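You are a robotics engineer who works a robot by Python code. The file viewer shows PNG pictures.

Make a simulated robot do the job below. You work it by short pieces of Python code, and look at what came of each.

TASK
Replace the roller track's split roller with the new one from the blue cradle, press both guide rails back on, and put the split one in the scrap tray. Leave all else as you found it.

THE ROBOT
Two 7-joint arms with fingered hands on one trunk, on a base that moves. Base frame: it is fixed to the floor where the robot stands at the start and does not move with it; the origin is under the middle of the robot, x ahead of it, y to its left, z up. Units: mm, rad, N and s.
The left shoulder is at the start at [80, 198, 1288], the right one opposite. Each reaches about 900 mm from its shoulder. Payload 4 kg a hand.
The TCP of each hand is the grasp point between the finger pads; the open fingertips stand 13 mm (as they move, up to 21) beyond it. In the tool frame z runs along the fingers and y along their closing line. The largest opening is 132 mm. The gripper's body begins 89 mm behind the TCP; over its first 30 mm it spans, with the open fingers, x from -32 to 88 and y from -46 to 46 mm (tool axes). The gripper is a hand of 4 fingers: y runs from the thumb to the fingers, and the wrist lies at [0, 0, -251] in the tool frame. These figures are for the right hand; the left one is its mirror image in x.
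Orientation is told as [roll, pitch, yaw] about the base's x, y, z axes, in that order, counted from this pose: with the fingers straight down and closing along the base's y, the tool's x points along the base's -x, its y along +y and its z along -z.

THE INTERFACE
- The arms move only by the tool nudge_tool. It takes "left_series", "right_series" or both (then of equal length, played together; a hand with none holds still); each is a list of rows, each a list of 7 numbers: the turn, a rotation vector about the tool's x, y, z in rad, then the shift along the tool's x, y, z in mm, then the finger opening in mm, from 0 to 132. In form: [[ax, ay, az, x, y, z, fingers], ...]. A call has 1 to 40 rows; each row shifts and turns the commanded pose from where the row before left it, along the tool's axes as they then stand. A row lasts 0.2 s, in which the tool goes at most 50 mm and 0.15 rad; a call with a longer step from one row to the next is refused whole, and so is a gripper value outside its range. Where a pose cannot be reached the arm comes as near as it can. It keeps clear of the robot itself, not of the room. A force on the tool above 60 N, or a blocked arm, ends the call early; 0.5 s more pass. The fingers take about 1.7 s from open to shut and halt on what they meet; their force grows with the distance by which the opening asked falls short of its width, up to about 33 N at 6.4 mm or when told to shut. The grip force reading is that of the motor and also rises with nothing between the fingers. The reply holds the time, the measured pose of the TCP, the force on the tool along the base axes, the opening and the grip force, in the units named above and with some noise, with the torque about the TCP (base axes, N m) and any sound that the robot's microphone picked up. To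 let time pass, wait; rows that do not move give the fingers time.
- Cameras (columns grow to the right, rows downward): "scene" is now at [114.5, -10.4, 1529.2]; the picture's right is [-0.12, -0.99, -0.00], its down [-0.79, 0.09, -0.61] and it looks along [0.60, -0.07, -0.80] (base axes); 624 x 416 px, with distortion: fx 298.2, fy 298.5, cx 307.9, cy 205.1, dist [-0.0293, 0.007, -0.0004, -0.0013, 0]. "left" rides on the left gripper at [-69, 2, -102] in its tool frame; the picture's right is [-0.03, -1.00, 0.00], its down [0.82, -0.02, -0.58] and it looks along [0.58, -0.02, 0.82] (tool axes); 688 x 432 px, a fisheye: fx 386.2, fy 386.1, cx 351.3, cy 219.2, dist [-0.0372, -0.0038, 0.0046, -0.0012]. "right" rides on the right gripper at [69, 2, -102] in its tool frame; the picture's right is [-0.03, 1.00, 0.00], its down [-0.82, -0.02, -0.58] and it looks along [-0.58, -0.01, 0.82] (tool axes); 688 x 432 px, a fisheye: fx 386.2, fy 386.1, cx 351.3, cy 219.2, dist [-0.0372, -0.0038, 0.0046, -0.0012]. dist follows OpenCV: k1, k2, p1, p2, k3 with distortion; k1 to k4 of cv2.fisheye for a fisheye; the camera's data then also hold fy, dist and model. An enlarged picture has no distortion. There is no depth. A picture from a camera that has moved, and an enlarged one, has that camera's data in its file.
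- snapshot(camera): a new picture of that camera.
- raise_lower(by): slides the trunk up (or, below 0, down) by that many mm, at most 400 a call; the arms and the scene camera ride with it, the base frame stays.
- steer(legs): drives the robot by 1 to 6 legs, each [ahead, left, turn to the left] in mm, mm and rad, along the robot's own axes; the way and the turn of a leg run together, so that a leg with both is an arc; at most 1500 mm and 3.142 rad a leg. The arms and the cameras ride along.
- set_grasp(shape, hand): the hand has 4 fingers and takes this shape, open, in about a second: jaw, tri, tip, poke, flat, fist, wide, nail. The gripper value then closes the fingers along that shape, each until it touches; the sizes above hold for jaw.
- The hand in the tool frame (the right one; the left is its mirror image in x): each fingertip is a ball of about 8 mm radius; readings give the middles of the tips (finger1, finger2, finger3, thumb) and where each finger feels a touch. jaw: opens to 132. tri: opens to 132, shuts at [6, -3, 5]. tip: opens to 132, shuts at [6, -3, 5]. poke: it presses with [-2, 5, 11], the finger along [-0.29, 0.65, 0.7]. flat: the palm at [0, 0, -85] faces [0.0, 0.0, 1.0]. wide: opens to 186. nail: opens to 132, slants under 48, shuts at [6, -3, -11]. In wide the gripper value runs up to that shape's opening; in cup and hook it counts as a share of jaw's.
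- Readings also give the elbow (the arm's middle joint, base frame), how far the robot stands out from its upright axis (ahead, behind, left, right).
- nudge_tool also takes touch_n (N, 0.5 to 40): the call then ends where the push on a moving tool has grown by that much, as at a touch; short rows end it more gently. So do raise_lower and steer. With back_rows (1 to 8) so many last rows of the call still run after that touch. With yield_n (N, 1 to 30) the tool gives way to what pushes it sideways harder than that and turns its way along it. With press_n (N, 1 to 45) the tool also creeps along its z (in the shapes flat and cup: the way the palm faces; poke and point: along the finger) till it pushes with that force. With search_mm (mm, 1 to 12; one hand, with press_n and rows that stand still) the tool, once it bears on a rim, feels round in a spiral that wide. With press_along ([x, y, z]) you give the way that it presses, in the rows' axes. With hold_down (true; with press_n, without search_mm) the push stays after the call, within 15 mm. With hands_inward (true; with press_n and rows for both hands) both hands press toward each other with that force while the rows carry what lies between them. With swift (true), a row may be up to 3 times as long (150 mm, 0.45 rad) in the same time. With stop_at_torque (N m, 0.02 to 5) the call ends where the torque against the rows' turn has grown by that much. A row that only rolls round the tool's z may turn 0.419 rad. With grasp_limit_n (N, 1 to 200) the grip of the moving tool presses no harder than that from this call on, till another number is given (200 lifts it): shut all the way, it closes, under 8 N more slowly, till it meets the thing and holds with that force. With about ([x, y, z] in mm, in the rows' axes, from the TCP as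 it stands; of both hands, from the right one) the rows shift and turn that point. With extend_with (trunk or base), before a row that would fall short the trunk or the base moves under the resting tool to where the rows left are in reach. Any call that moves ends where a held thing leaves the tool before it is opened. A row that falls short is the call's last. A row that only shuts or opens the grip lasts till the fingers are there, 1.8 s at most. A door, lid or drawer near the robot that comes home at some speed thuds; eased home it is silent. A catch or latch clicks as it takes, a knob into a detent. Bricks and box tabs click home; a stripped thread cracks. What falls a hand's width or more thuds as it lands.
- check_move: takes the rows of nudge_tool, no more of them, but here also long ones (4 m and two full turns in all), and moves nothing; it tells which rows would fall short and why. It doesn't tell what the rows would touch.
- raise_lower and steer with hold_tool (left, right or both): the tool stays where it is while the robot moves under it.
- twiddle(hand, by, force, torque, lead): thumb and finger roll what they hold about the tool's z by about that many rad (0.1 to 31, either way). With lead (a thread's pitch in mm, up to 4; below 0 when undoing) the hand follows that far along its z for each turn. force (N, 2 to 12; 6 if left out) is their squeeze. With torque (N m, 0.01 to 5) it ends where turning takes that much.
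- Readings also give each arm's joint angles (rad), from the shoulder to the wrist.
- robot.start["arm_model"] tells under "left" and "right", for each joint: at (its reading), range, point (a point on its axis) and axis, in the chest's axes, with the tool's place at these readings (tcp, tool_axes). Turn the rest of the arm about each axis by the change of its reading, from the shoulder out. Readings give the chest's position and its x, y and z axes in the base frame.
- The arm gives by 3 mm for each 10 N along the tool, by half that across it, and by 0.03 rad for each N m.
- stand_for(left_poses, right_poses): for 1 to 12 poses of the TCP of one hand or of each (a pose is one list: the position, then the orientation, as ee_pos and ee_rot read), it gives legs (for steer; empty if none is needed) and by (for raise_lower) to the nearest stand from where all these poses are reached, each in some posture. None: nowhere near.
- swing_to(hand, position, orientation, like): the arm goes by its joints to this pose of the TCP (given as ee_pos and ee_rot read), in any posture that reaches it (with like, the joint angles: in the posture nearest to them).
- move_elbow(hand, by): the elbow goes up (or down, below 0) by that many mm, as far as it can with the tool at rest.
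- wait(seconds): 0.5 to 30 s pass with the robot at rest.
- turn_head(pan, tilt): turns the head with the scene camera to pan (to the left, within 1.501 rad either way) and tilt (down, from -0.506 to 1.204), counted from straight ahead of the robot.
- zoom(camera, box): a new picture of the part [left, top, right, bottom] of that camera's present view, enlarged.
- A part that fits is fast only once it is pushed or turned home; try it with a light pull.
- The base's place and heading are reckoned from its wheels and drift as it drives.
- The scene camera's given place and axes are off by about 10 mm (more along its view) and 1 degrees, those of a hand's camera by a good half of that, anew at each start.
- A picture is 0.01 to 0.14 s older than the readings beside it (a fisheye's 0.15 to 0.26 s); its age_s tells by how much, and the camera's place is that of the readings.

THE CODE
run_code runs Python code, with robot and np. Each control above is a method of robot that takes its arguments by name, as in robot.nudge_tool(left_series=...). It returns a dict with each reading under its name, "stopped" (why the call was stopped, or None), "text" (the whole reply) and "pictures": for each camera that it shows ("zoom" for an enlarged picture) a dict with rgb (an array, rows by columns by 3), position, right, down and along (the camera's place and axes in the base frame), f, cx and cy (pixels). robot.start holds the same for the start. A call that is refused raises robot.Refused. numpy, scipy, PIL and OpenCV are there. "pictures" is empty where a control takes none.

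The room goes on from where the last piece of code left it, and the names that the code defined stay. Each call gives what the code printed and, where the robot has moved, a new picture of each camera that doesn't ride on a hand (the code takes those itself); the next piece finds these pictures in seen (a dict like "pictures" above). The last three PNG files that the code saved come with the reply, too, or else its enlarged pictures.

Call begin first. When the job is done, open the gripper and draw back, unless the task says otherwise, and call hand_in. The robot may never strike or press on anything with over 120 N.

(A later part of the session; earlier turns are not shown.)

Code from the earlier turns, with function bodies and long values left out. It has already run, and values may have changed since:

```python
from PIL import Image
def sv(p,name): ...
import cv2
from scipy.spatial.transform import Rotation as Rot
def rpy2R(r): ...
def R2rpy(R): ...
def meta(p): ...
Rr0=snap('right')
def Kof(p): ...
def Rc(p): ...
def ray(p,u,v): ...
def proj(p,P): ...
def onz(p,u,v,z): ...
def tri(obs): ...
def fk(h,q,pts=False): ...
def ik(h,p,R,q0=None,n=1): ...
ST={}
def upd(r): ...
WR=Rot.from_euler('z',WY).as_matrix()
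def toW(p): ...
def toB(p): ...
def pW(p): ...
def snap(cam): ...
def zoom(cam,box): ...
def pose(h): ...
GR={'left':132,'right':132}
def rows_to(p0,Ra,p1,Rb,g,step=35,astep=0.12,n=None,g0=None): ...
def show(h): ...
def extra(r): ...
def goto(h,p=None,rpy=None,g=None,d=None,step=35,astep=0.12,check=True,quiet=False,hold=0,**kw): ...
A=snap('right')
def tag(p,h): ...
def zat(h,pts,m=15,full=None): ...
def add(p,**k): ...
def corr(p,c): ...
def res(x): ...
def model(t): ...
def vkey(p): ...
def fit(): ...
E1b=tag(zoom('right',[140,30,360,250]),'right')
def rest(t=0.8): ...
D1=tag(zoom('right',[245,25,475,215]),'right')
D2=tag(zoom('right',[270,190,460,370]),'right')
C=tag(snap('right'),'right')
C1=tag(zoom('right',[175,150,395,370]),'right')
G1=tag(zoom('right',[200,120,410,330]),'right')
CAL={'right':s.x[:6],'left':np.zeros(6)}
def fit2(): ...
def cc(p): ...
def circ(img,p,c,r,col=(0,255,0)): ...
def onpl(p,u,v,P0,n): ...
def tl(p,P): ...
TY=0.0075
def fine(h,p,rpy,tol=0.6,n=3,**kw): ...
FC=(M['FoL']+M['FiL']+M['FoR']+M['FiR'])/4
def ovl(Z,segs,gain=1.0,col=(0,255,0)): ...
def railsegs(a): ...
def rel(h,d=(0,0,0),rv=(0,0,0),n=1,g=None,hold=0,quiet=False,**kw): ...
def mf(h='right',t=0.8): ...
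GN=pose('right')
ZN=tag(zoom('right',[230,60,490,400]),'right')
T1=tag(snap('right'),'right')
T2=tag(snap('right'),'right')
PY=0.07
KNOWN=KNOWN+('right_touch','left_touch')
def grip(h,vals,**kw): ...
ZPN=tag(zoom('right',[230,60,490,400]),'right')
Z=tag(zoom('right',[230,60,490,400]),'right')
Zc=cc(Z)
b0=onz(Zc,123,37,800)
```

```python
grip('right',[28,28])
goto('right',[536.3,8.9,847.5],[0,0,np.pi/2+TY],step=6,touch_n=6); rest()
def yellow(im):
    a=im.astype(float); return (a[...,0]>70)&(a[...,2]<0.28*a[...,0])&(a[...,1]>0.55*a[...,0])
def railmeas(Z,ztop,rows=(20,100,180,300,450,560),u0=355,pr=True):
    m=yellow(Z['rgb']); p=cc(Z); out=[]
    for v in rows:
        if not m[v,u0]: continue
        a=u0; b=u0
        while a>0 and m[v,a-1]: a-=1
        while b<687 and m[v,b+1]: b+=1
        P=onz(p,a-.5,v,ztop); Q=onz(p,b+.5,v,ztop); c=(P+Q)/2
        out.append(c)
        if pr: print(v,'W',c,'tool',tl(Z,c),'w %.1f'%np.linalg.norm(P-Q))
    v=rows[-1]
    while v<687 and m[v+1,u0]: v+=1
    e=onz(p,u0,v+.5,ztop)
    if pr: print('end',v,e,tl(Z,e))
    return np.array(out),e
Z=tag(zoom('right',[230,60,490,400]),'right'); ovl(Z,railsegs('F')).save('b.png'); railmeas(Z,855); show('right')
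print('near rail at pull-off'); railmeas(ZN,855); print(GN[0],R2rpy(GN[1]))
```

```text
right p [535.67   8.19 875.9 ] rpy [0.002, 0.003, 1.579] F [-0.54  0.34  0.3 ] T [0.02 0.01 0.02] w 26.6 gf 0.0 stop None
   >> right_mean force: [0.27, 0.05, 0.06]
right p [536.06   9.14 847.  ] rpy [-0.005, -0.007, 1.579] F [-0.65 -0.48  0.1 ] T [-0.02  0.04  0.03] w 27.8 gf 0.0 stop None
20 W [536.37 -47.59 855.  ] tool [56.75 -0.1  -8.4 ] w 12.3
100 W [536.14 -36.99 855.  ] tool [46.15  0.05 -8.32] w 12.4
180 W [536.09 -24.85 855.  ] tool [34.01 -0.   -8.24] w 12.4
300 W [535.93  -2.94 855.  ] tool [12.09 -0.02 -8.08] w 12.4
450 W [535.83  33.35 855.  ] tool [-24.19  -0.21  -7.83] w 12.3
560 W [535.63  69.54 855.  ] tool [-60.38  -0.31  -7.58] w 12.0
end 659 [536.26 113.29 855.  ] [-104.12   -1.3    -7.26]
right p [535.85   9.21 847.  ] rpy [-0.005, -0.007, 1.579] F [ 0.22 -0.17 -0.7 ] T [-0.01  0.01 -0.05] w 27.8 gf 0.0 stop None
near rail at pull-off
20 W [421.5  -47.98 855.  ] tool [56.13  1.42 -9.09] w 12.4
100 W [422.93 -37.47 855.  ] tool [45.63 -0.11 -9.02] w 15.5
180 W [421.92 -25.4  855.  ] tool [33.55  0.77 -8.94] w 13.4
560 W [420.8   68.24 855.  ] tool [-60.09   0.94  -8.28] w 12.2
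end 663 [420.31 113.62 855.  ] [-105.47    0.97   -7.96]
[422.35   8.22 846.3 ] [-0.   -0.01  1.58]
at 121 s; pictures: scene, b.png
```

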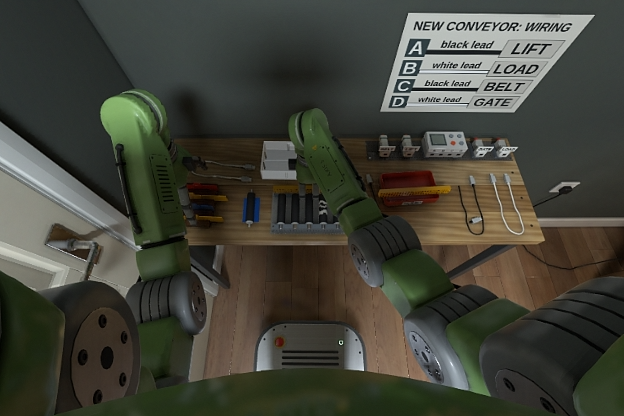

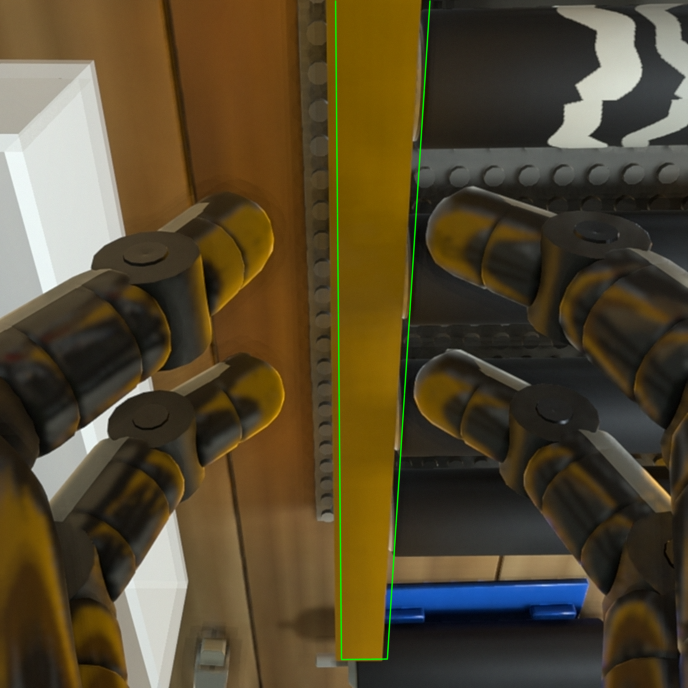

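```python
pics=[E1b,D1,C1,G1,T1,T2,ZN,ZPN,Z,Rr0]
pics=pics[:-1]
Rm=Rot.from_matrix([p['tR'].T@Rc(p) for p in pics]).mean().as_matrix(); pm=np.mean([p['tR'].T@(p['position']-p['tp']) for p in pics],0)
print(Rm.round(4).tolist(),pm, np.std([p['tR'].T@(p['position']-p['tp']) for p in pics],0))
MOUNT={'right':(Rm,np.array([69,2,-102.])*0.5+pm*0.5)}
def ct(p):
    q=dict(p); R,t=MOUNT[p['hand']]; q['position']=t.copy(); q['right'],q['down'],q['along']=R.T
    return corr(q,CAL[p['hand']])
def railT(Z,zt,rows=(20,60,100,140,500,560,620),u0=358):
    m=yellow(Z['rgb']); p=ct(Z); out=[]
    for v in rows:
        if not m[v,u0]: continue
        a=u0; b=u0
        while a>0 and m[v,a-1]: a-=1
        while b<687 and m[v,b+1]: b+=1
        P=onz(p,a-.5,v,zt); Q=onz(p,b+.5,v,zt); c=(P+Q)/2; out.append([c[0],c[1],np.linalg.norm(P-Q)])
    v=rows[-2]; u0=355
    while v<687 and m[v+1,u0]: v+=1
    e=onz(p,u0,v+.5,zt); out=np.array(out); ok=np.abs(out[:,2]-np.median(out[:,2]))<0.6
    k=np.polyfit(out[ok,0],out[ok,1],1)
    print('rail in tool: y0 %.2f slope %.4f width %.2f end x %.1f (v=%d) n=%d'%(k[1],k[0],np.median(out[:,2]),e[0],v,ok.sum()))
    return k,e
railT(ZN,-8.7); railT(ZPN,-8.7); railT(Z,-8); print(ST['right_fingertips'])
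for i in range(4):
    rest(0.5); q=snap('right'); print(pose('right')[0],R2rpy(pose('right')[1]).round(4).tolist(),q['position'],q['along'].round(4).tolist())
```

```text
[[-0.0254, -0.8164, -0.5769], [0.9997, -0.0205, -0.015], [0.0004, -0.5771, 0.8167]] [  69.43    0.79 -102.01] [1.25 1.04 0.69]
rail in tool: y0 0.93 slope 0.0035 width 12.52 end x -102.7 (v=663) n=5
rail in tool: y0 0.61 slope -0.0028 width 12.66 end x -103.7 (v=665) n=7
rail in tool: y0 1.92 slope 0.0039 width 12.28 end x -102.0 (v=659) n=7
[[17.3, 21.8, 4.4], [-17.8, 20.5, 5.2], [-18.0, -22.4, 4.9], [17.7, -21.4, 4.7]]
[535.85   9.21 847.  ] [-0.005, -0.007, 1.579] [536.89 -60.36 948.7 ] [0.0121, 0.5828, -0.8125]
[535.85   9.21 847.  ] [-0.005, -0.007, 1.579] [536.89 -60.36 948.7 ] [0.0121, 0.5828, -0.8125]
[535.85   9.21 847.  ] [-0.005, -0.007, 1.579] [536.89 -60.36 948.7 ] [0.0122, 0.5829, -0.8125]
[535.85   9.21 847.  ] [-0.005, -0.007, 1.579] [536.89 -60.36 948.7 ] [0.0122, 0.583, -0.8125]
at 123 s; pictures: scene
```

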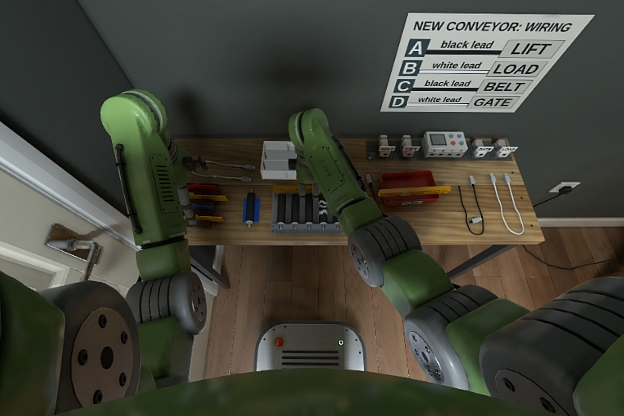

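```python
ZF0=Z
rel('right',[-1,0,0],hold=1)
grip('right',[16,16,0,0,0,0]); print(mf()); show('right'); print(ST['right_fingertips'])
GF=pose('right'); ZF=tag(zoom('right',[230,60,490,400]),'right'); railT(ZF,-8); sv(ZF,'a.png')
for i in range(6):
    r=rel('right',[0,0,2.5],n=2,hold=2)
    if r['stopped'] or pose('right')[0][2]>GF[0][2]+9: break
rest()
Z=tag(zoom('right',[230,60,490,400]),'right'); railT(Z,-8); sv(Z,'b.png')
```

```text
right p [535.07   9.02 845.5 ] rpy [-0.003, -0.007, 1.579] F [-0.83 -0.6  -0.1 ] T [-0.02 -0.03 -0.03] w 27.8 gf 0.1 stop None
right p [535.62   8.58 846.1 ] rpy [0.0, -0.006, 1.579] F [-1.63  1.01 -0.1 ] T [0.   0.05 0.01] w 14.4 gf 32.8 stop None
   >> right_mean force: [-1.06, 0.14, -0.06]
[-2.56  0.17 -0.2 ]
right p [535.62   8.58 846.1 ] rpy [0.0, -0.006, 1.579] F [-2.27  0.43  0.6 ] T [-0.01  0.11 -0.02] w 14.4 gf 33.5 stop None
[[17.6, 11.3, 2.8], [-17.8, 10.9, 3.4], [-18.8, -10.6, 3.2], [17.3, -10.5, 2.1]]
rail in tool: y0 0.32 slope 0.0028 width 12.62 end x -107.6 (v=670) n=7
right p [534.75   9.99 850.6 ] rpy [-0.002, -0.006, 1.579] F [-1.16 -0.44  1.  ] T [ 0.03  0.03 -0.02] w 14.4 gf 33.6 stop None
   >> right_mean force: [-2.2, 0.02, -0.31]
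   >> heard: pop
right p [534.21   7.81 850.3 ] rpy [-0.002, -0.005, 1.58] F [ 0.38 -0.66 -0.3 ] T [ 0.01 -0.04  0.03] w 14.4 gf 33.0 stop None
   >> right_mean force: [-0.36, 0.36, -0.57]
right p [534.23  10.93 853.8 ] rpy [-0.002, -0.005, 1.58] F [ 0.16 -0.48 -0.6 ] T [ 0.03 -0.02  0.06] w 14.4 gf 32.6 stop None
   >> right_mean force: [-0.47, 0.04, -0.38]
right p [535.86   9.11 856.  ] rpy [-0.002, -0.005, 1.58] F [-0.53  0.24 -0.8 ] T [-0.02  0.01 -0.03] w 14.4 gf 32.7 stop None
   >> right_mean force: [-0.42, -0.28, -0.26]
rail in tool: y0 0.38 slope -0.0005 width 12.61 end x -107.6 (v=670) n=7
at 131 s; pictures: scene, a.png, b.png
```

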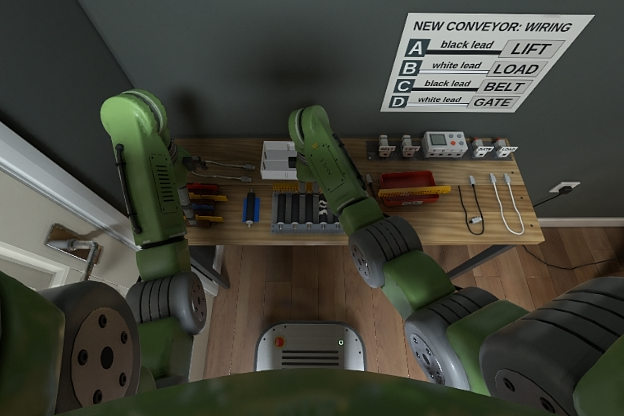

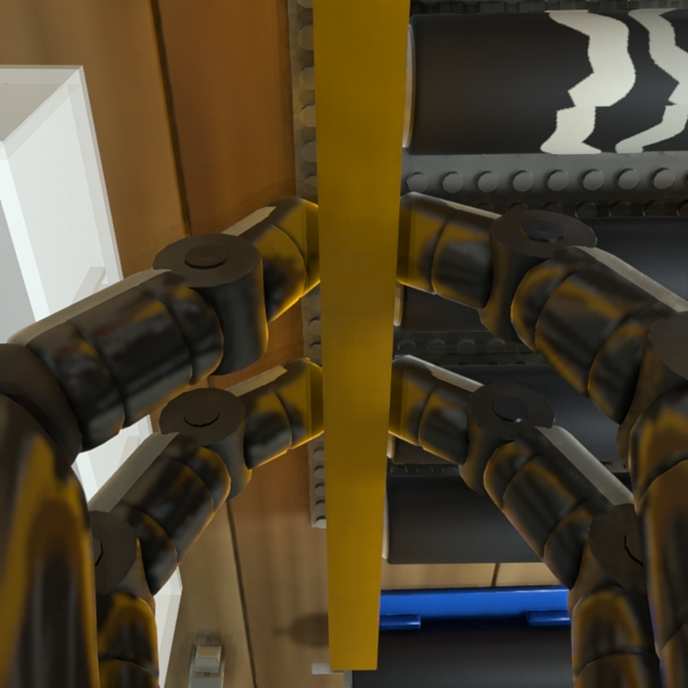

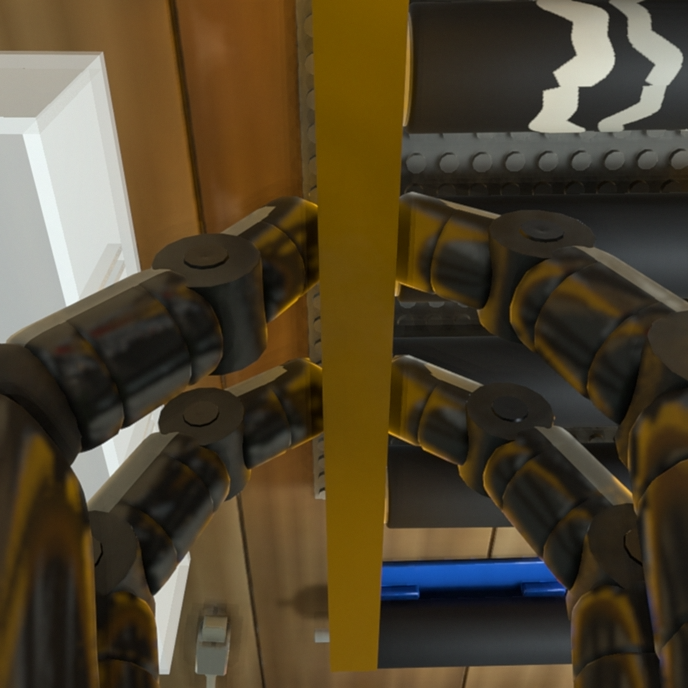

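```python
ZF10=Z
rel('right',[0,0,12],n=4); rest(); ZF22=tag(zoom('right',[230,60,490,400]),'right')
goto('right',[536,9,925],[0,0,np.pi/2+TY],step=20)
goto('right',[580,-294,925],[0,0,np.pi/2+PY],step=30)
goto('right',[580,-294,880],[0,0,np.pi/2+PY],step=10); rest()
Z=tag(snap('right'),'right'); sv(Z,'a.png')
Z=zoom('scene',[360,150,460,220]); sv(Z,'b.png')
```

```text
right p [534.86   9.09 868.9 ] rpy [-0.002, -0.005, 1.58] F [ 0.15  0.42 -1.  ] T [ 0.01 -0.03  0.01] w 14.4 gf 33.0 stop None
right p [535.56   9.08 924.4 ] rpy [0.002, 0.001, 1.58] F [ 0.09  0.11 -0.9 ] T [-0.01  0.01 -0.03] w 14.3 gf 32.8 stop None
right p [ 581.89 -295.77  924.2 ] rpy [0.003, 0.004, 1.64] F [-0.96 -1.22 -0.1 ] T [ 0.    0.   -0.01] w 14.3 gf 33.2 stop None
right p [ 576.57 -290.87  882.  ] rpy [-0.006, -0.006, 1.639] F [ 0.3   0.04 -0.2 ] T [-0.01 -0.01  0.01] w 14.3 gf 32.7 stop None
at 139 s; pictures: scene, a.png, b.png
```

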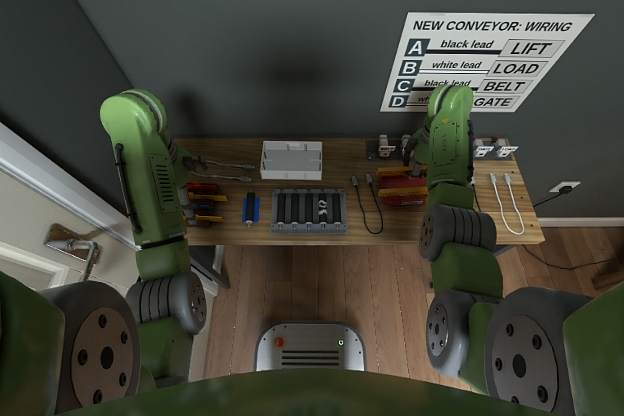

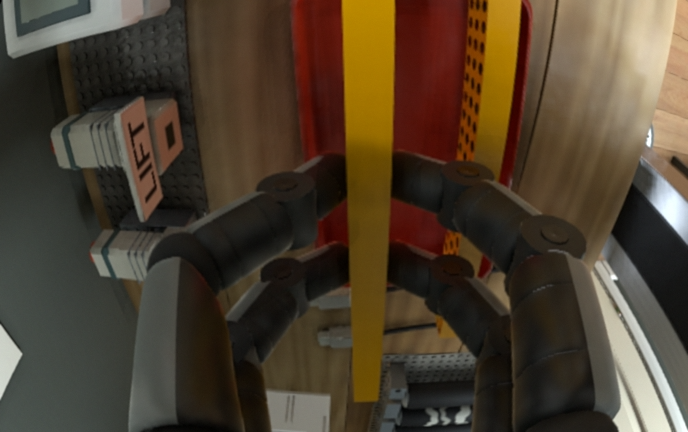

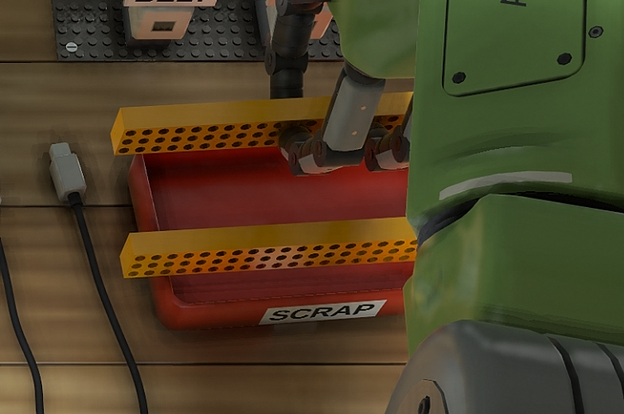

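```python
rel('right',[3.5,-2,-26],n=5); print(mf())
r=rel('right',[0,0,-16],n=16,touch_n=2); f=mf(); print(f)
for i in range(6):
    if f[2]>0.7: break
    rel('right',[0,0,-0.7],quiet=True); f=mf(); print(pose('right')[0],f,WR.T@np.array(ST['right_ft_torque']))
Z=tag(zoom('right',[230,60,490,400]),'right'); sv(Z,'c.png'); railT(Z,-8)
```

```text
right p [ 580.61 -293.5   853.7 ] rpy [-0.005, -0.004, 1.637] F [-0.31  0.06  0.5 ] T [-0.02 -0.    0.01] w 14.3 gf 33.1 stop None
[-0.14  0.03 -0.32]
right p [ 580.24 -293.75  845.2 ] rpy [-0.005, -0.005, 1.638] F [1.08 0.23 0.3 ] T [-0.02 -0.   -0.04] w 14.4 gf 33.0 stop stopped in row 13 (right hand): the force on the tool changed by as much as was asked; the commanded pose now lies on the row's line, as far along as the tool got
   >> stopped in row 13 (right hand): the force on the tool changed by as much as was asked; the commanded pose now lies on the row's line, as far along as the tool got
[ 0.28  0.27 -0.04]
[ 580.14 -293.76  845.1 ] [-0.22  0.25  1.55] [-0.05  0.03 -0.02]
rail in tool: y0 0.09 slope -0.0049 width 12.75 end x -108.6 (v=672) n=7
at 147 s; pictures: scene, c.png
```

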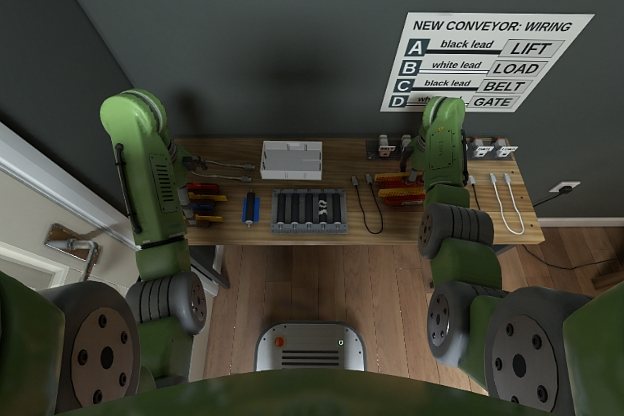

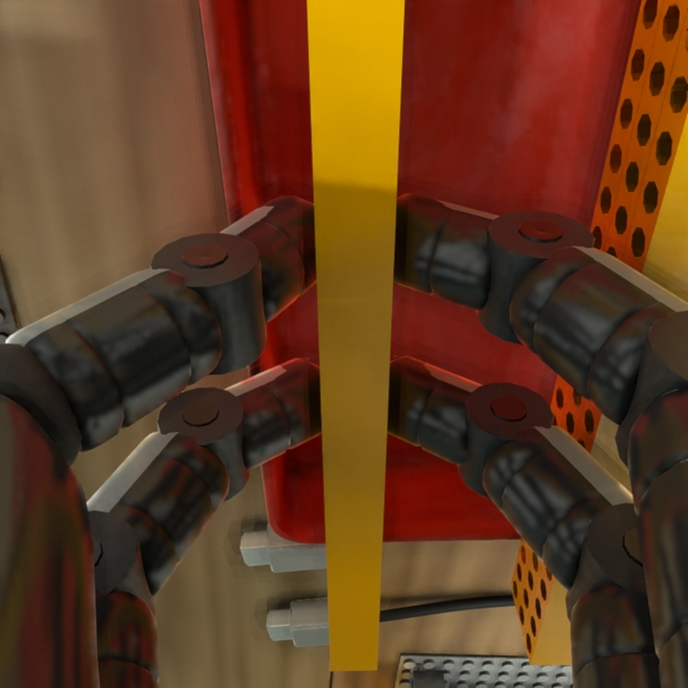

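```python
PKF=pose('right')
grip('right',[8,8,12,12,16,16,20,20,25,25]); rest()
ZPF=tag(zoom('right',[230,60,490,400]),'right'); railT(ZPF,-8)
rel('right',[0,0,60],n=10)
goto('right',[520,-120,935],[0,0,np.pi/2],step=25)
goto('right',[478,-31,900],[0,0,TY],step=25,g=70); rest()
Z=tag(snap('right'),'right'); sv(Z,'a.png')
H1=tag(zoom('right',[230,20,490,320]),'right'); sv(H1,'b.png')
Z=zoom('scene',[360,150,460,220]); sv(Z,'c.png')
```

```text
right p [ 580.25 -293.85  844.7 ] rpy [-0.008, -0.005, 1.638] F [-0.31  0.06  1.1 ] T [-0.01  0.02  0.  ] w 24.6 gf 0.0 stop None
   >> right_mean force: [-0.07, -0.03, 1.63]
rail in tool: y0 -0.24 slope -0.0046 width 12.88 end x -109.7 (v=674) n=7
right p [ 580.58 -294.92  902.7 ] rpy [-0.009, -0.003, 1.638] F [ 0.78 -0.61  0.7 ] T [ 0.02 -0.03  0.  ] w 24.7 gf 0.1 stop None
right p [ 521.81 -121.61  937.  ] rpy [0.002, 0.0, 1.571] F [ 0.04 -0.3   0.1 ] T [-0.01 -0.   -0.01] w 24.7 gf 0.2 stop None
right p [475.78 -28.05 900.  ] rpy [-0.002, 0.004, 0.006] F [-0.13 -0.62 -0.1 ] T [-0.05  0.01 -0.01] w 68.9 gf 0.1 stop None
at 159 s; pictures: scene, a.png, b.png, c.png
```

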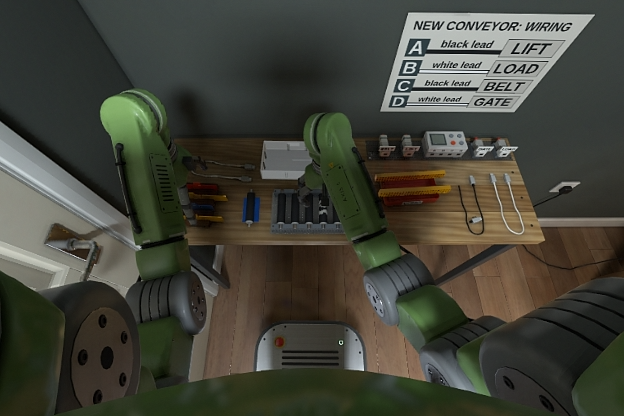

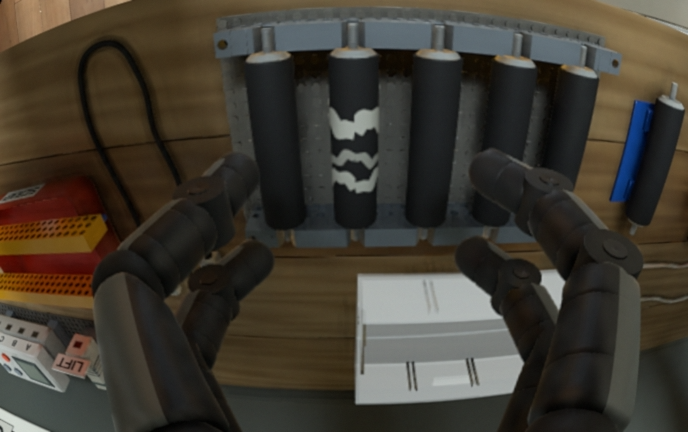

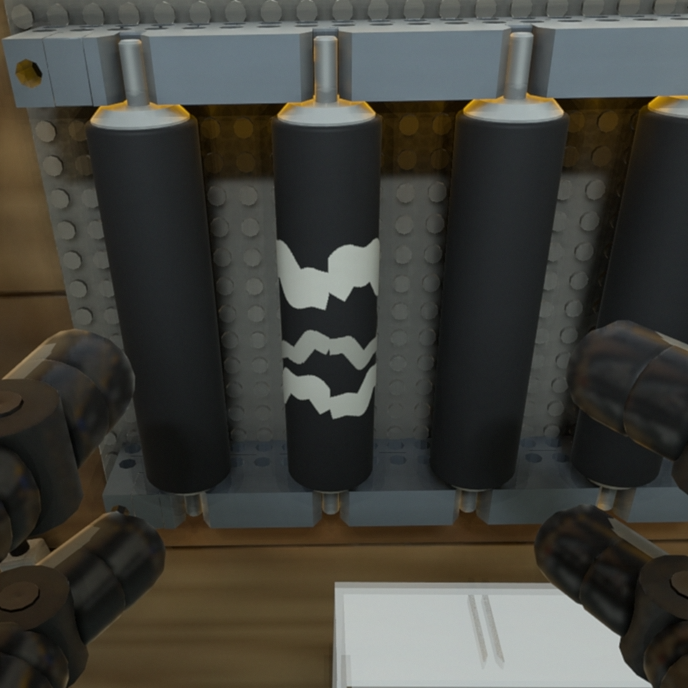

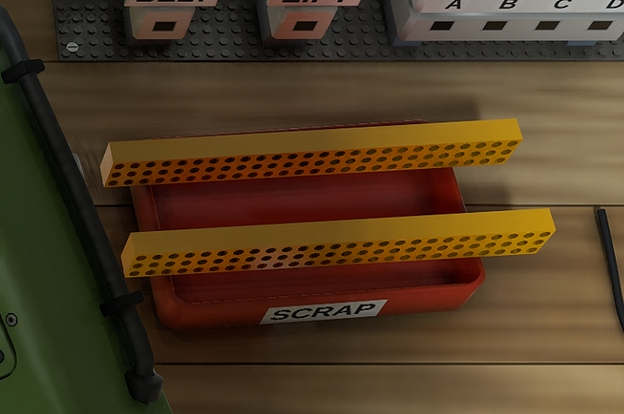

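```python
print(tri([(cc(H1),329,272),(cc(G1),389,263),(cc(C1),455,358)]))
print(tri([(cc(H1),330,398),(cc(G1),396,408),(cc(C1),466,450)]))
h=cc(H1)
for uv in ((274,130),(381,130),(289,470),(373,470),(326,37),(332,513),(326,121),(456,130),(568,130),(88,130),(198,130)):
    print(uv,onz(h,*uv,827))
for uv in ((29,72),(3,37),(16,107),(120,510),(151,36),(302,34),(352,34),(301,100),(352,99),(314,520),(346,520)):
    print(uv,onz(h,*uv,830.3))
H2=tag(zoom('right',[540,30,688,250]),'right'); sv(H2,'a.png')
print(onz(cc(D2),107,527,820),onz(cc(D2),503,515,820))
```

```text
(array([463.23, -31.96, 836.67]), [1.0, 0.7, 0.3])
(array([495.9 , -31.56, 836.81]), [1.1, 0.8, 0.3])
(274, 130) [435.94 -44.26 827.  ]
(381, 130) [436.17 -21.24 827.  ]
(289, 470) [524.99 -44.02 827.  ]
(373, 470) [525.22 -20.43 827.  ]
(326, 37) [418.52 -32.96 827.  ]
(332, 513) [540.4  -31.97 827.  ]
(326, 121) [434.26 -33.06 827.  ]
(456, 130) [436.32  -5.1  827.  ]
(568, 130) [436.56  18.99 827.  ]
(88, 130) [435.56 -84.28 827.  ]
(198, 130) [435.79 -60.61 827.  ]
(29, 72) [423.84 -93.33 830.3 ]
(3, 37) [417.58 -97.09 830.3 ]
(16, 107) [430.33 -97.51 830.3 ]
(120, 510) [536.17 -92.64 830.3 ]
(151, 36) [417.69 -67.68 830.3 ]
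(302, 34) [417.64 -37.72 830.3 ]
(352, 34) [417.73 -27.82 830.3 ]
(301, 100) [429.58 -38.22 830.3 ]
(352, 99) [429.49 -27.67 830.3 ]
(314, 520) [540.34 -37.2  830.3 ]
(346, 520) [540.42 -27.97 830.3 ]
[547.1  179.53 820.  ] [426.49 175.81 820.  ]
at 159 s; pictures: a.png
```

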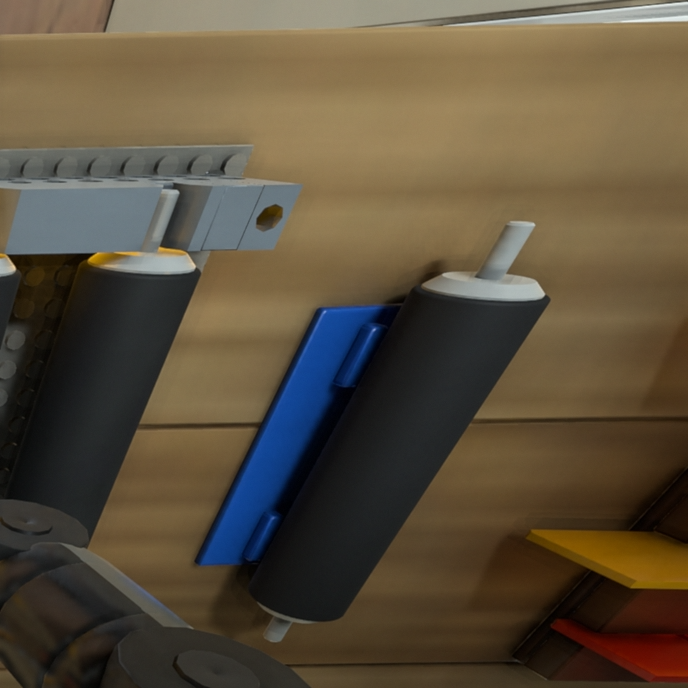

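```python
goto('right',[478.7,-31.8,870],[0,0,TY],step=10,g=24,hold=4); 
goto('right',[478.7,-31.8,853],[0,0,TY],step=6); rest()
BOX=[230,40,490,380]
Z=tag(zoom('right',BOX),'right'); print(ST['right_fingertips'])
def ovT(Z,segs,gain=1.3,tips=True):
    im=np.clip(Z['rgb'].astype(float)*gain,0,255).astype(np.uint8).copy(); p=ct(Z)
    for a,b in segs:
        uv=proj(p,np.linspace(a,b,12)); cv2.polylines(im,[np.round(uv*8).astype(np.int32)],False,(0,255,0),1,cv2.LINE_AA,3)
    if tips:
        for t in ST[Z['hand']+'_fingertips']: circ(im,p,np.array(t),8,(255,0,0))
    return Image.fromarray(im)
def rolsegs(dz): return [([45,y,dz],[-45,y,dz]) for y in (-12,12)]+[([61,0,dz],[45,0,dz]),([-61,0,dz],[-45,0,dz])]
ovT(Z,rolsegs(Z['tp'][2]-824.7)).save('a.png')
```

```text
right p [479.29 -32.96 868.7 ] rpy [-0.002, -0.003, 0.003] F [-0.72  0.11 -0.5 ] T [-0.03 -0.02  0.01] w 22.9 gf 0.0 stop None
   >> right_mean force: [0.1, -0.09, -0.27]
right p [478.29 -30.46 854.3 ] rpy [0.002, 0.001, 0.011] F [-0.89 -1.01 -0.2 ] T [ 0.02 -0.01 -0.03] w 23.3 gf 0.0 stop None
[[17.9, 19.7, 5.5], [-17.6, 19.6, 5.1], [-17.2, -20.4, 5.1], [18.5, -19.3, 4.6]]
at 162 s; pictures: scene, a.png
```

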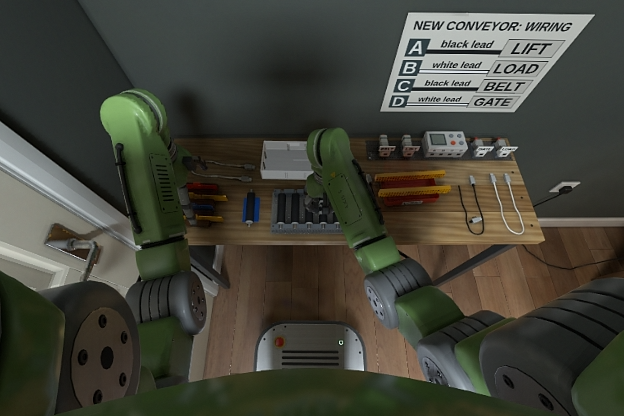

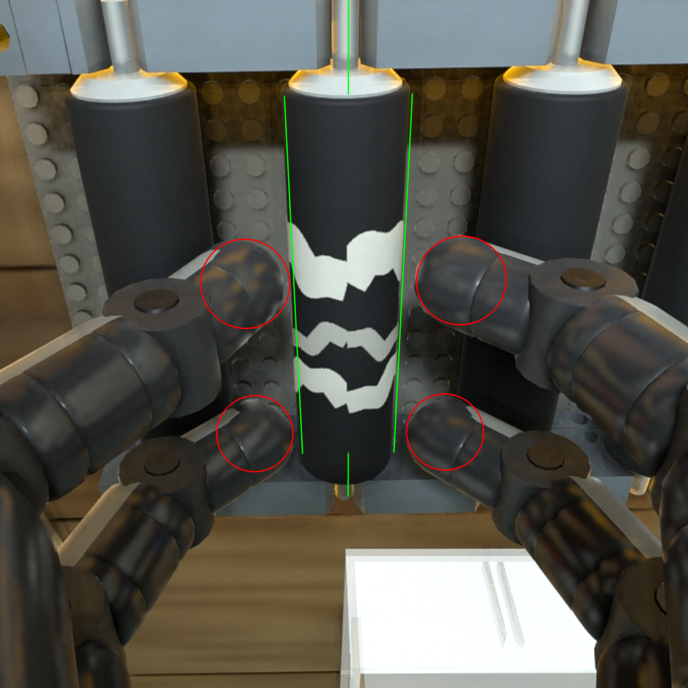

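```python
ZR_ref=Z
rel('right',[0,-0.6,-8],n=4)
r=rel('right',[0,0,-13],n=13,touch_n=2.5); print(mf()); show('right')
print(ST['right_fingertips'],r.get('right_touch'))
BOX2=[220,20,500,380]
Z=tag(zoom('right',BOX2),'right'); ovT(Z,rolsegs(Z['tp'][2]-824.7)).save('a.png')
```

```text
right p [478.39 -32.16 845.9 ] rpy [0.004, 0.001, 0.011] F [ 0.54 -1.14  0.8 ] T [ 0.04  0.   -0.01] w 23.3 gf 0.1 stop None
right p [478.27 -31.98 836.  ] rpy [0.002, 0.001, 0.011] F [0.11 1.62 1.6 ] T [-0.05 -0.04  0.05] w 24.5 gf 0.1 stop stopped in row 13 (right hand): the force on the tool changed by as much as was asked; the commanded pose now lies on the row's line, as far along as the tool got
   >> stopped in row 13 (right hand): the force on the tool changed by as much as was asked; the commanded pose now lies on the row's line, as far along as the tool got
[-0.1   1.13  1.62]
right p [478.34 -31.76 836.2 ] rpy [0.002, -0.001, 0.013] F [-0.04  2.01  2.  ] T [-0.05 -0.02  0.06] w 24.4 gf 0.1 stop None
[[18.3, 20.5, 4.7], [-17.6, 19.6, 5.1], [-18.4, -19.7, 5.1], [18.5, -19.3, 4.6]] [None, None, [-18.1, -31.9, 3.1], None]
at 168 s; pictures: scene, a.png
```

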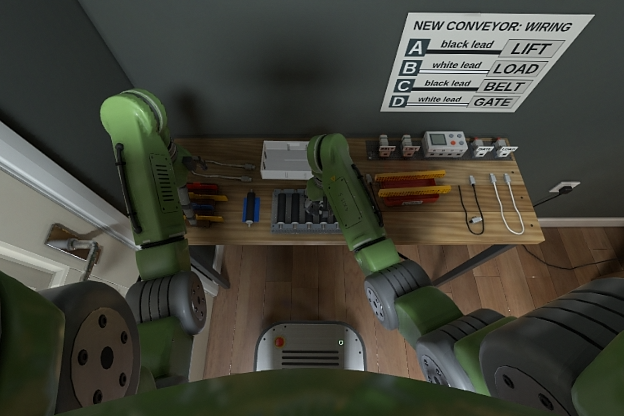

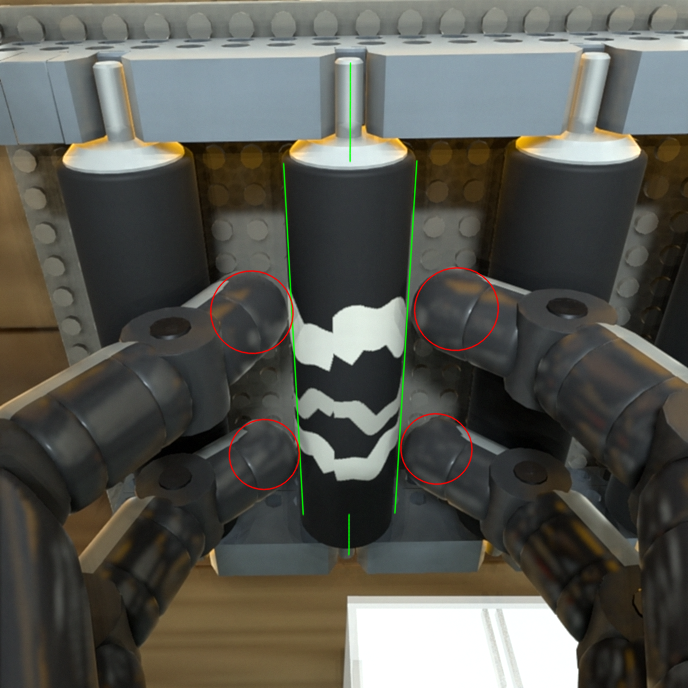

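```python
rel('right',[0,0.6,-0.4],hold=1); print(mf(),ST.get('right_touch'))
r=grip('right',[20,20,16,16,12,12],grasp_limit_n=10); r=rest(); print(WR.T@np.array(r['right_mean force']),r.get('right_touch'),r['right_fingertips']); show('right')
GRo=pose('right')
ZRo=tag(zoom('right',BOX2),'right'); ovT(ZRo,rolsegs(ZRo['tp'][2]-824.7)).save('a.png')
r=rel('right',[0,0,8],n=8); r=rest(); print(WR.T@np.array(r['right_mean force']),r.get('right_touch')); show('right')
Z=tag(zoom('right',BOX2),'right'); ovT(Z,rolsegs(ZRo['tp'][2]-824.7)).save('b.png')
```

```text
right p [477.91 -30.71 836.4 ] rpy [0.004, -0.001, 0.013] F [ 0.25 -0.37  2.5 ] T [-0.03 -0.03  0.05] w 24.9 gf 0.0 stop None
[-0.25 -0.29  3.35] [[18.4, 31.4, 3.9], [-18.4, 32.0, 3.7], [-18.1, -32.5, 2.7], None]
right p [479.05 -30.97 834.9 ] rpy [0.004, 0.001, 0.011] F [-0.16 -0.32  0.9 ] T [0.02 0.01 0.  ] w 20.5 gf 10.0 stop None
   >> right_mean force: [0.0, -0.13, 1.5]
[-0.12 -0.4   0.26] [[18.1, 11.2, 7.5], [-18.1, 11.3, 5.6], [-18.5, -10.5, 6.6], [18.7, -11.2, 5.0]] [[18.8, 16.1, 4.4], [-18.0, 16.1, 4.3], [-18.1, -16.3, 4.8], [18.9, -16.2, 4.8]]
right p [479.05 -30.97 834.9 ] rpy [0.004, 0.001, 0.011] F [-0.29 -0.14  0.6 ] T [-0.02  0.04 -0.01] w 20.5 gf 9.2 stop None
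right p [479.11 -29.76 843.5 ] rpy [0.004, 0.001, 0.011] F [-0.27 -0.23  0.8 ] T [0.06 0.04 0.02] w 20.5 gf 10.7 stop None
[-0.06  0.16 -0.17] [[17.9, 11.4, 7.1], [-18.5, 10.5, 6.2], [-18.0, -11.8, 6.6], [17.8, -11.3, 6.0]]
right p [479.11 -29.76 843.4 ] rpy [0.004, 0.001, 0.011] F [-0.32  0.16 -0.8 ] T [-0.02 -0.    0.01] w 20.5 gf 10.0 stop None
at 175 s; pictures: scene, a.png, b.png
```

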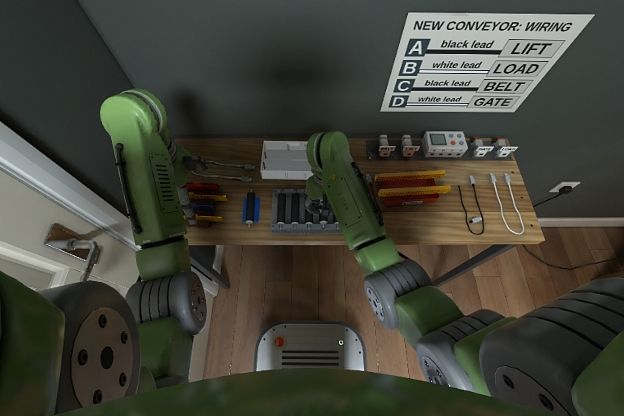

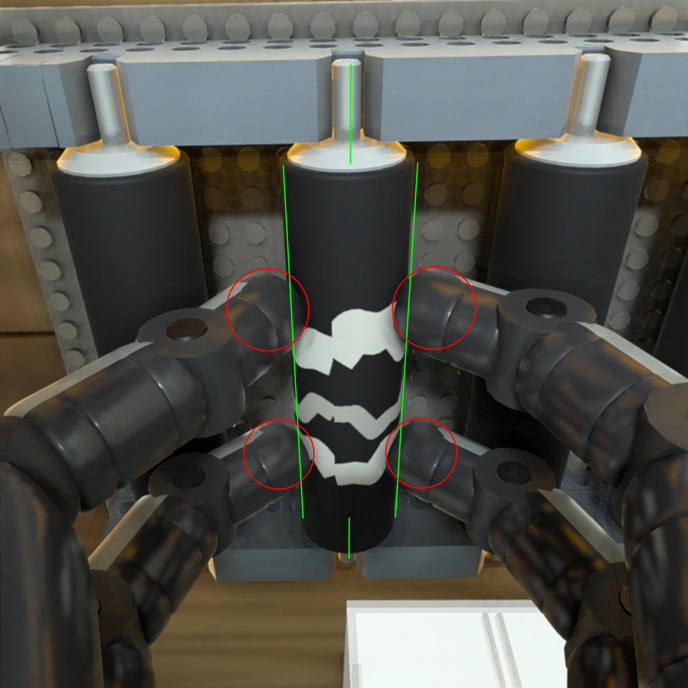

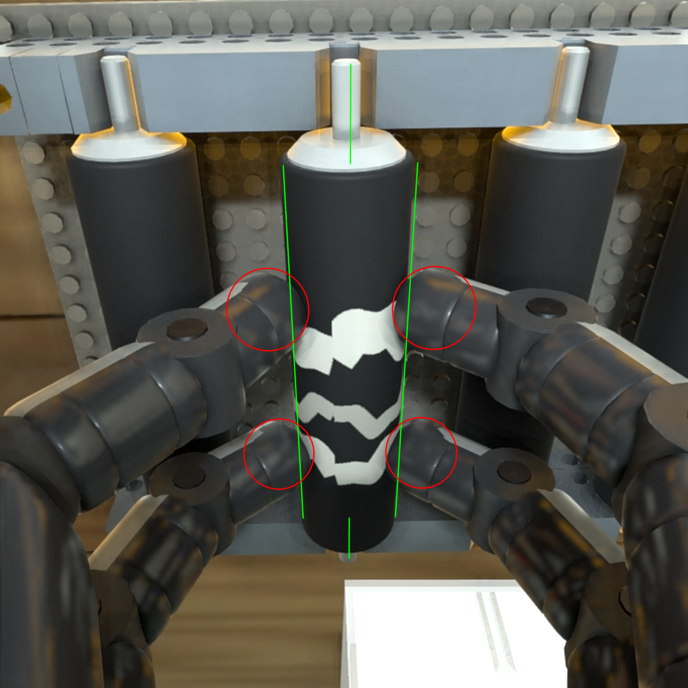

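```python
ZRo8=Z
rel('right',[0,0,12],n=6); rest(); ZRo20=tag(zoom('right',BOX2),'right')
rel('right',[0,0,50],n=8)
a=cc(A); print('back edge',onz(a,300,343,800),'plate',onz(a,215,290,802),'plug',onz(a,240,250,805))
goto('right',[655,-100,900],[0,0,0],step=12); rest()
Z=tag(snap('right'),'right'); sv(Z,'a.png')
Z=zoom('scene',[260,130,400,240]); sv(Z,'b.png')
```

```text
right p [479.07 -29.46 856.4 ] rpy [0.004, 0.001, 0.011] F [ 0.41 -0.05 -0.6 ] T [ 0.   -0.02  0.01] w 20.5 gf 10.1 stop None
right p [479.16 -32.67 904.4 ] rpy [0.004, -0.001, 0.011] F [-0.82 -0.7  -0.5 ] T [-0.01 -0.01  0.01] w 20.5 gf 10.2 stop None
back edge [763.54 -95.45 800.  ] plate [ 667.52 -182.08  802.  ] plug [ 606.59 -138.11  805.  ]
right p [654.73 -97.92 898.9 ] rpy [0.005, 0.004, 0.001] F [-0.55 -0.47 -0.9 ] T [0.02 0.04 0.04] w 20.5 gf 9.6 stop None
at 184 s; pictures: scene, a.png, b.png
```

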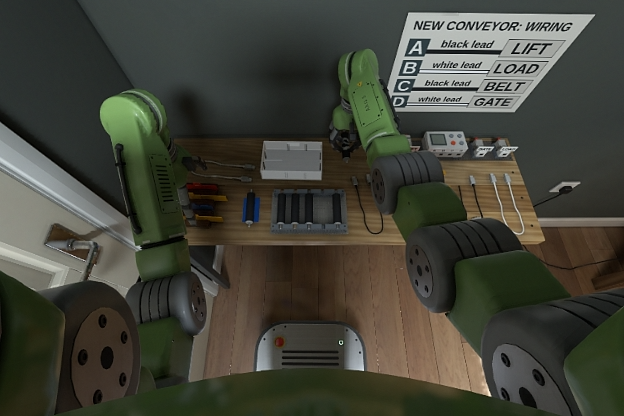

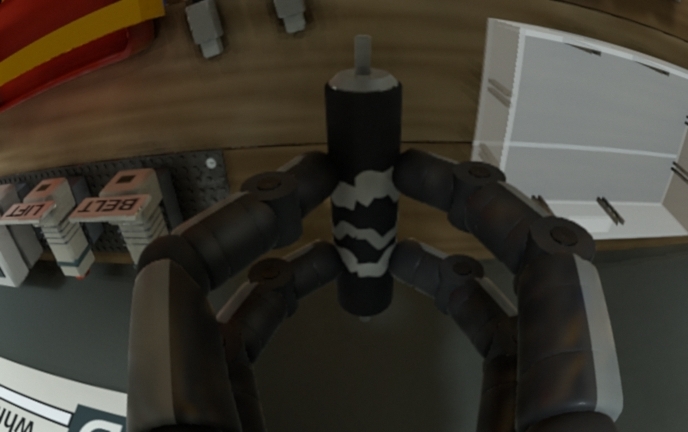

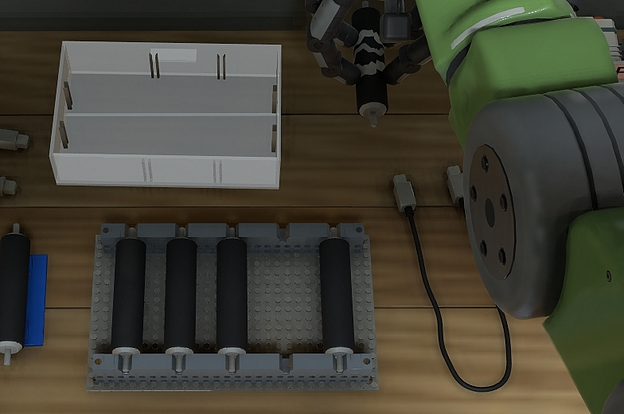

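```python
rel('right',[0,0,-62],n=10)
r=rel('right',[0,0,-22],n=22,touch_n=1.8); f=mf(); print(f)
for i in range(5):
    if f[2]>0.3: break
    rel('right',[0,0,-0.6],quiet=True); f=mf(); print(pose('right')[0],f)
PKR=pose('right')
if f[2]>0.3:
    grip('right',[16,16,19,19,22,22,26,26,32,32,40,40]); rest(1.5)
    Z=tag(zoom('right',BOX2),'right'); ovT(Z,rolsegs(10.2),gain=2).save('a.png')
    rest(2); Z=tag(zoom('right',BOX2),'right'); ovT(Z,rolsegs(10.2),gain=2).save('b.png')
```

```text
right p [ 654.6  -100.16  838.9 ] rpy [0.007, 0.005, 0.001] F [ 0.69  0.08 -0.8 ] T [ 0.   -0.04 -0.03] w 20.5 gf 9.8 stop None
right p [649.48 -98.66 823.9 ] rpy [0.003, -0.004, -0.006] F [-0.58  0.64  0.9 ] T [ 0.01 -0.03 -0.01] w 20.5 gf 9.6 stop stopped in row 17 (right hand): the force on the tool changed by as much as was asked; the commanded pose now lies on the row's line, as far along as the tool got
   >> right hand out of reach, approached as far as the arm can: row 17 (row 17: the arm is stretched; short by 3.0 mm and 0.0 rad)
   >> stopped in row 17 (right hand): the force on the tool changed by as much as was asked; the commanded pose now lies on the row's line, as far along as the tool got
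[ 0.05 -0.05  1.17]
right p [649.93 -98.2  823.6 ] rpy [0.003, -0.004, -0.006] F [ 0.85 -0.4   0.3 ] T [ 0.03 -0.05 -0.01] w 40.4 gf 0.0 stop None
   >> right_mean force: [0.06, -0.13, 0.96]
at 197 s; pictures: scene, a.png, b.png
```

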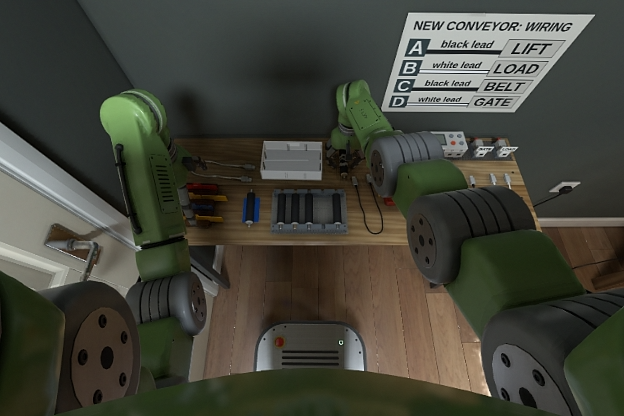

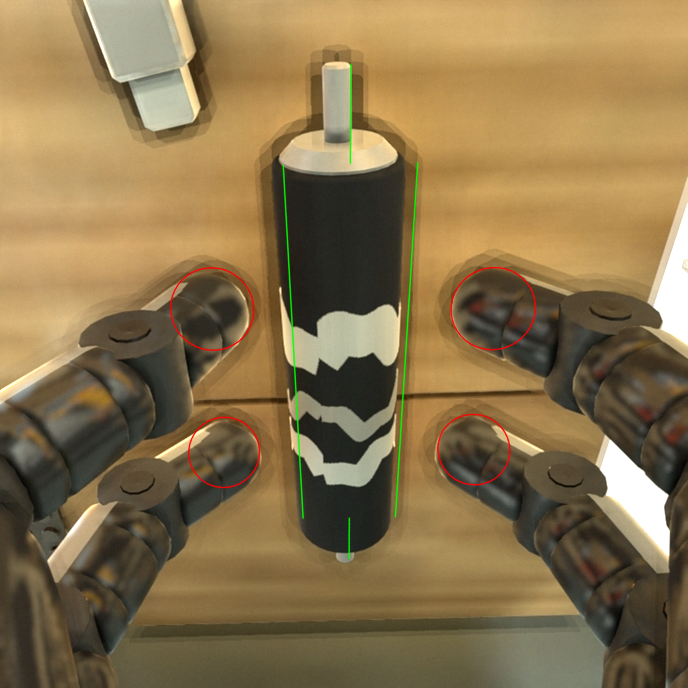

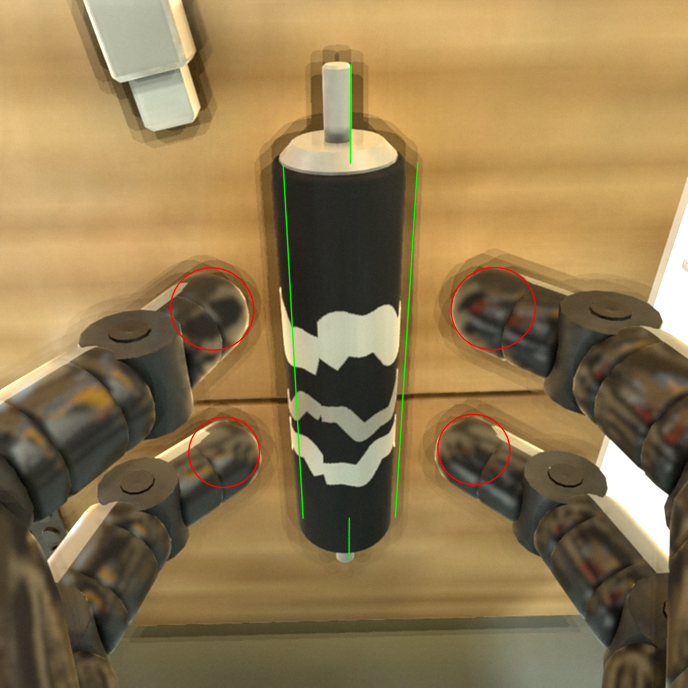

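```python
rel('right',[-6,0,30],n=6)
goto('right',[600,-98,920],[0,0,0],step=20)
goto('right',[487,60,930],[0,0,0],step=30); rest()
c=cc(C); print('door foot',onz(c,533,8,0),onz(c,529,28,0))
S=snap('scene'); 
for z in (900,1000,1100): print('handle',z,onz(S,98,250,z),onz(S,88,280,z))
print('bench left',onz(S,150,243,800),onz(S,174,138,800))
print(toW(ST['left_elbow']),ST['stands out'])
print(tri([(cc(H2),522,223),(cc(D2),503,515)]),tri([(cc(H2),273,639),(cc(D2),107,527)]))
```

```text
right p [642.86 -98.85 854.8 ] rpy [0.003, -0.004, -0.006] F [-0.29 -0.14  0.  ] T [-0.01 -0.   -0.02] w 40.4 gf 0.1 stop None
right p [601.04 -98.76 919.8 ] rpy [0.004, 0.001, 0.0] F [0.79 1.   0.4 ] T [0.02 0.02 0.01] w 40.4 gf 0.0 stop None
right p [485.68  60.27 929.4 ] rpy [-0.006, 0.001, 0.002] F [-0.17 -0.22  0.4 ] T [ 0.01 -0.06  0.04] w 40.4 gf 0.1 stop None
door foot [299.14 496.94   0.  ] [360.91 488.99   0.  ]
handle 900 [336.58 522.2  900.  ] [262.32 522.97 900.  ]
handle 1000 [ 303.32  448.29 1000.  ] [ 239.64  448.95 1000.  ]
handle 1100 [ 270.06  374.38 1100.  ] [ 216.95  374.93 1100.  ]
bench left [391.12 452.01 800.  ] [770.49 460.08 800.  ]
[ 158.56  218.65 1129.7 ] [540.0, 275.0, 382.0, 290.0]
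(array([426.1 , 176.59, 818.67]), [0.6, 0.6]) (array([547.48, 181.72, 817.9 ]), [0.3, 0.3])
at 203 s; pictures: scene
```

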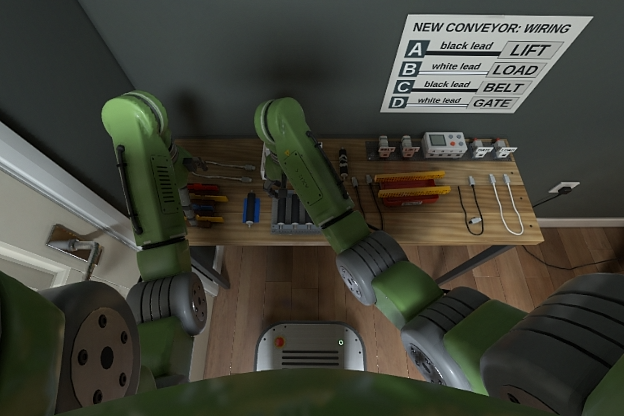

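```python
goto('left',[440,335,985],[0,0,np.pi/2],step=15); print(toW(ST['left_elbow']),ST['stands out'])
NR=np.array([486.8,179.1,818.2]); NY=0.04
goto('right',[NR[0],NR[1],900],[0,0,NY],step=20)
goto('right',[NR[0],NR[1],850],[0,0,NY],step=10); rest()
Z=tag(zoom('right',BOX2),'right'); ovT(Z,rolsegs(Z['tp'][2]-818.2)).save('a.png')
Z2=tag(snap('right'),'right'); sv(Z2,'b.png')
```

```text
left p [439.57 333.22 985.1 ] rpy [0.0, 0.001, 1.572] F [ 0.83  0.6  -0.6 ] T [-0.01  0.02 -0.01] w 132.0 gf 0.1 stop None
[ 163.61  230.24 1138.6 ] [540.0, 275.0, 426.0, 290.0]
right p [491.69 178.34 899.6 ] rpy [-0.003, -0.005, 0.036] F [ 1.32  0.76 -0.2 ] T [ 0.02 -0.02 -0.01] w 40.6 gf 0.1 stop None
right p [486.55 180.04 849.7 ] rpy [0.002, -0.001, 0.045] F [ 0.54 -0.34 -0.2 ] T [ 0.02 -0.03  0.02] w 40.6 gf 0.1 stop None
at 210 s; pictures: scene, a.png, b.png
```

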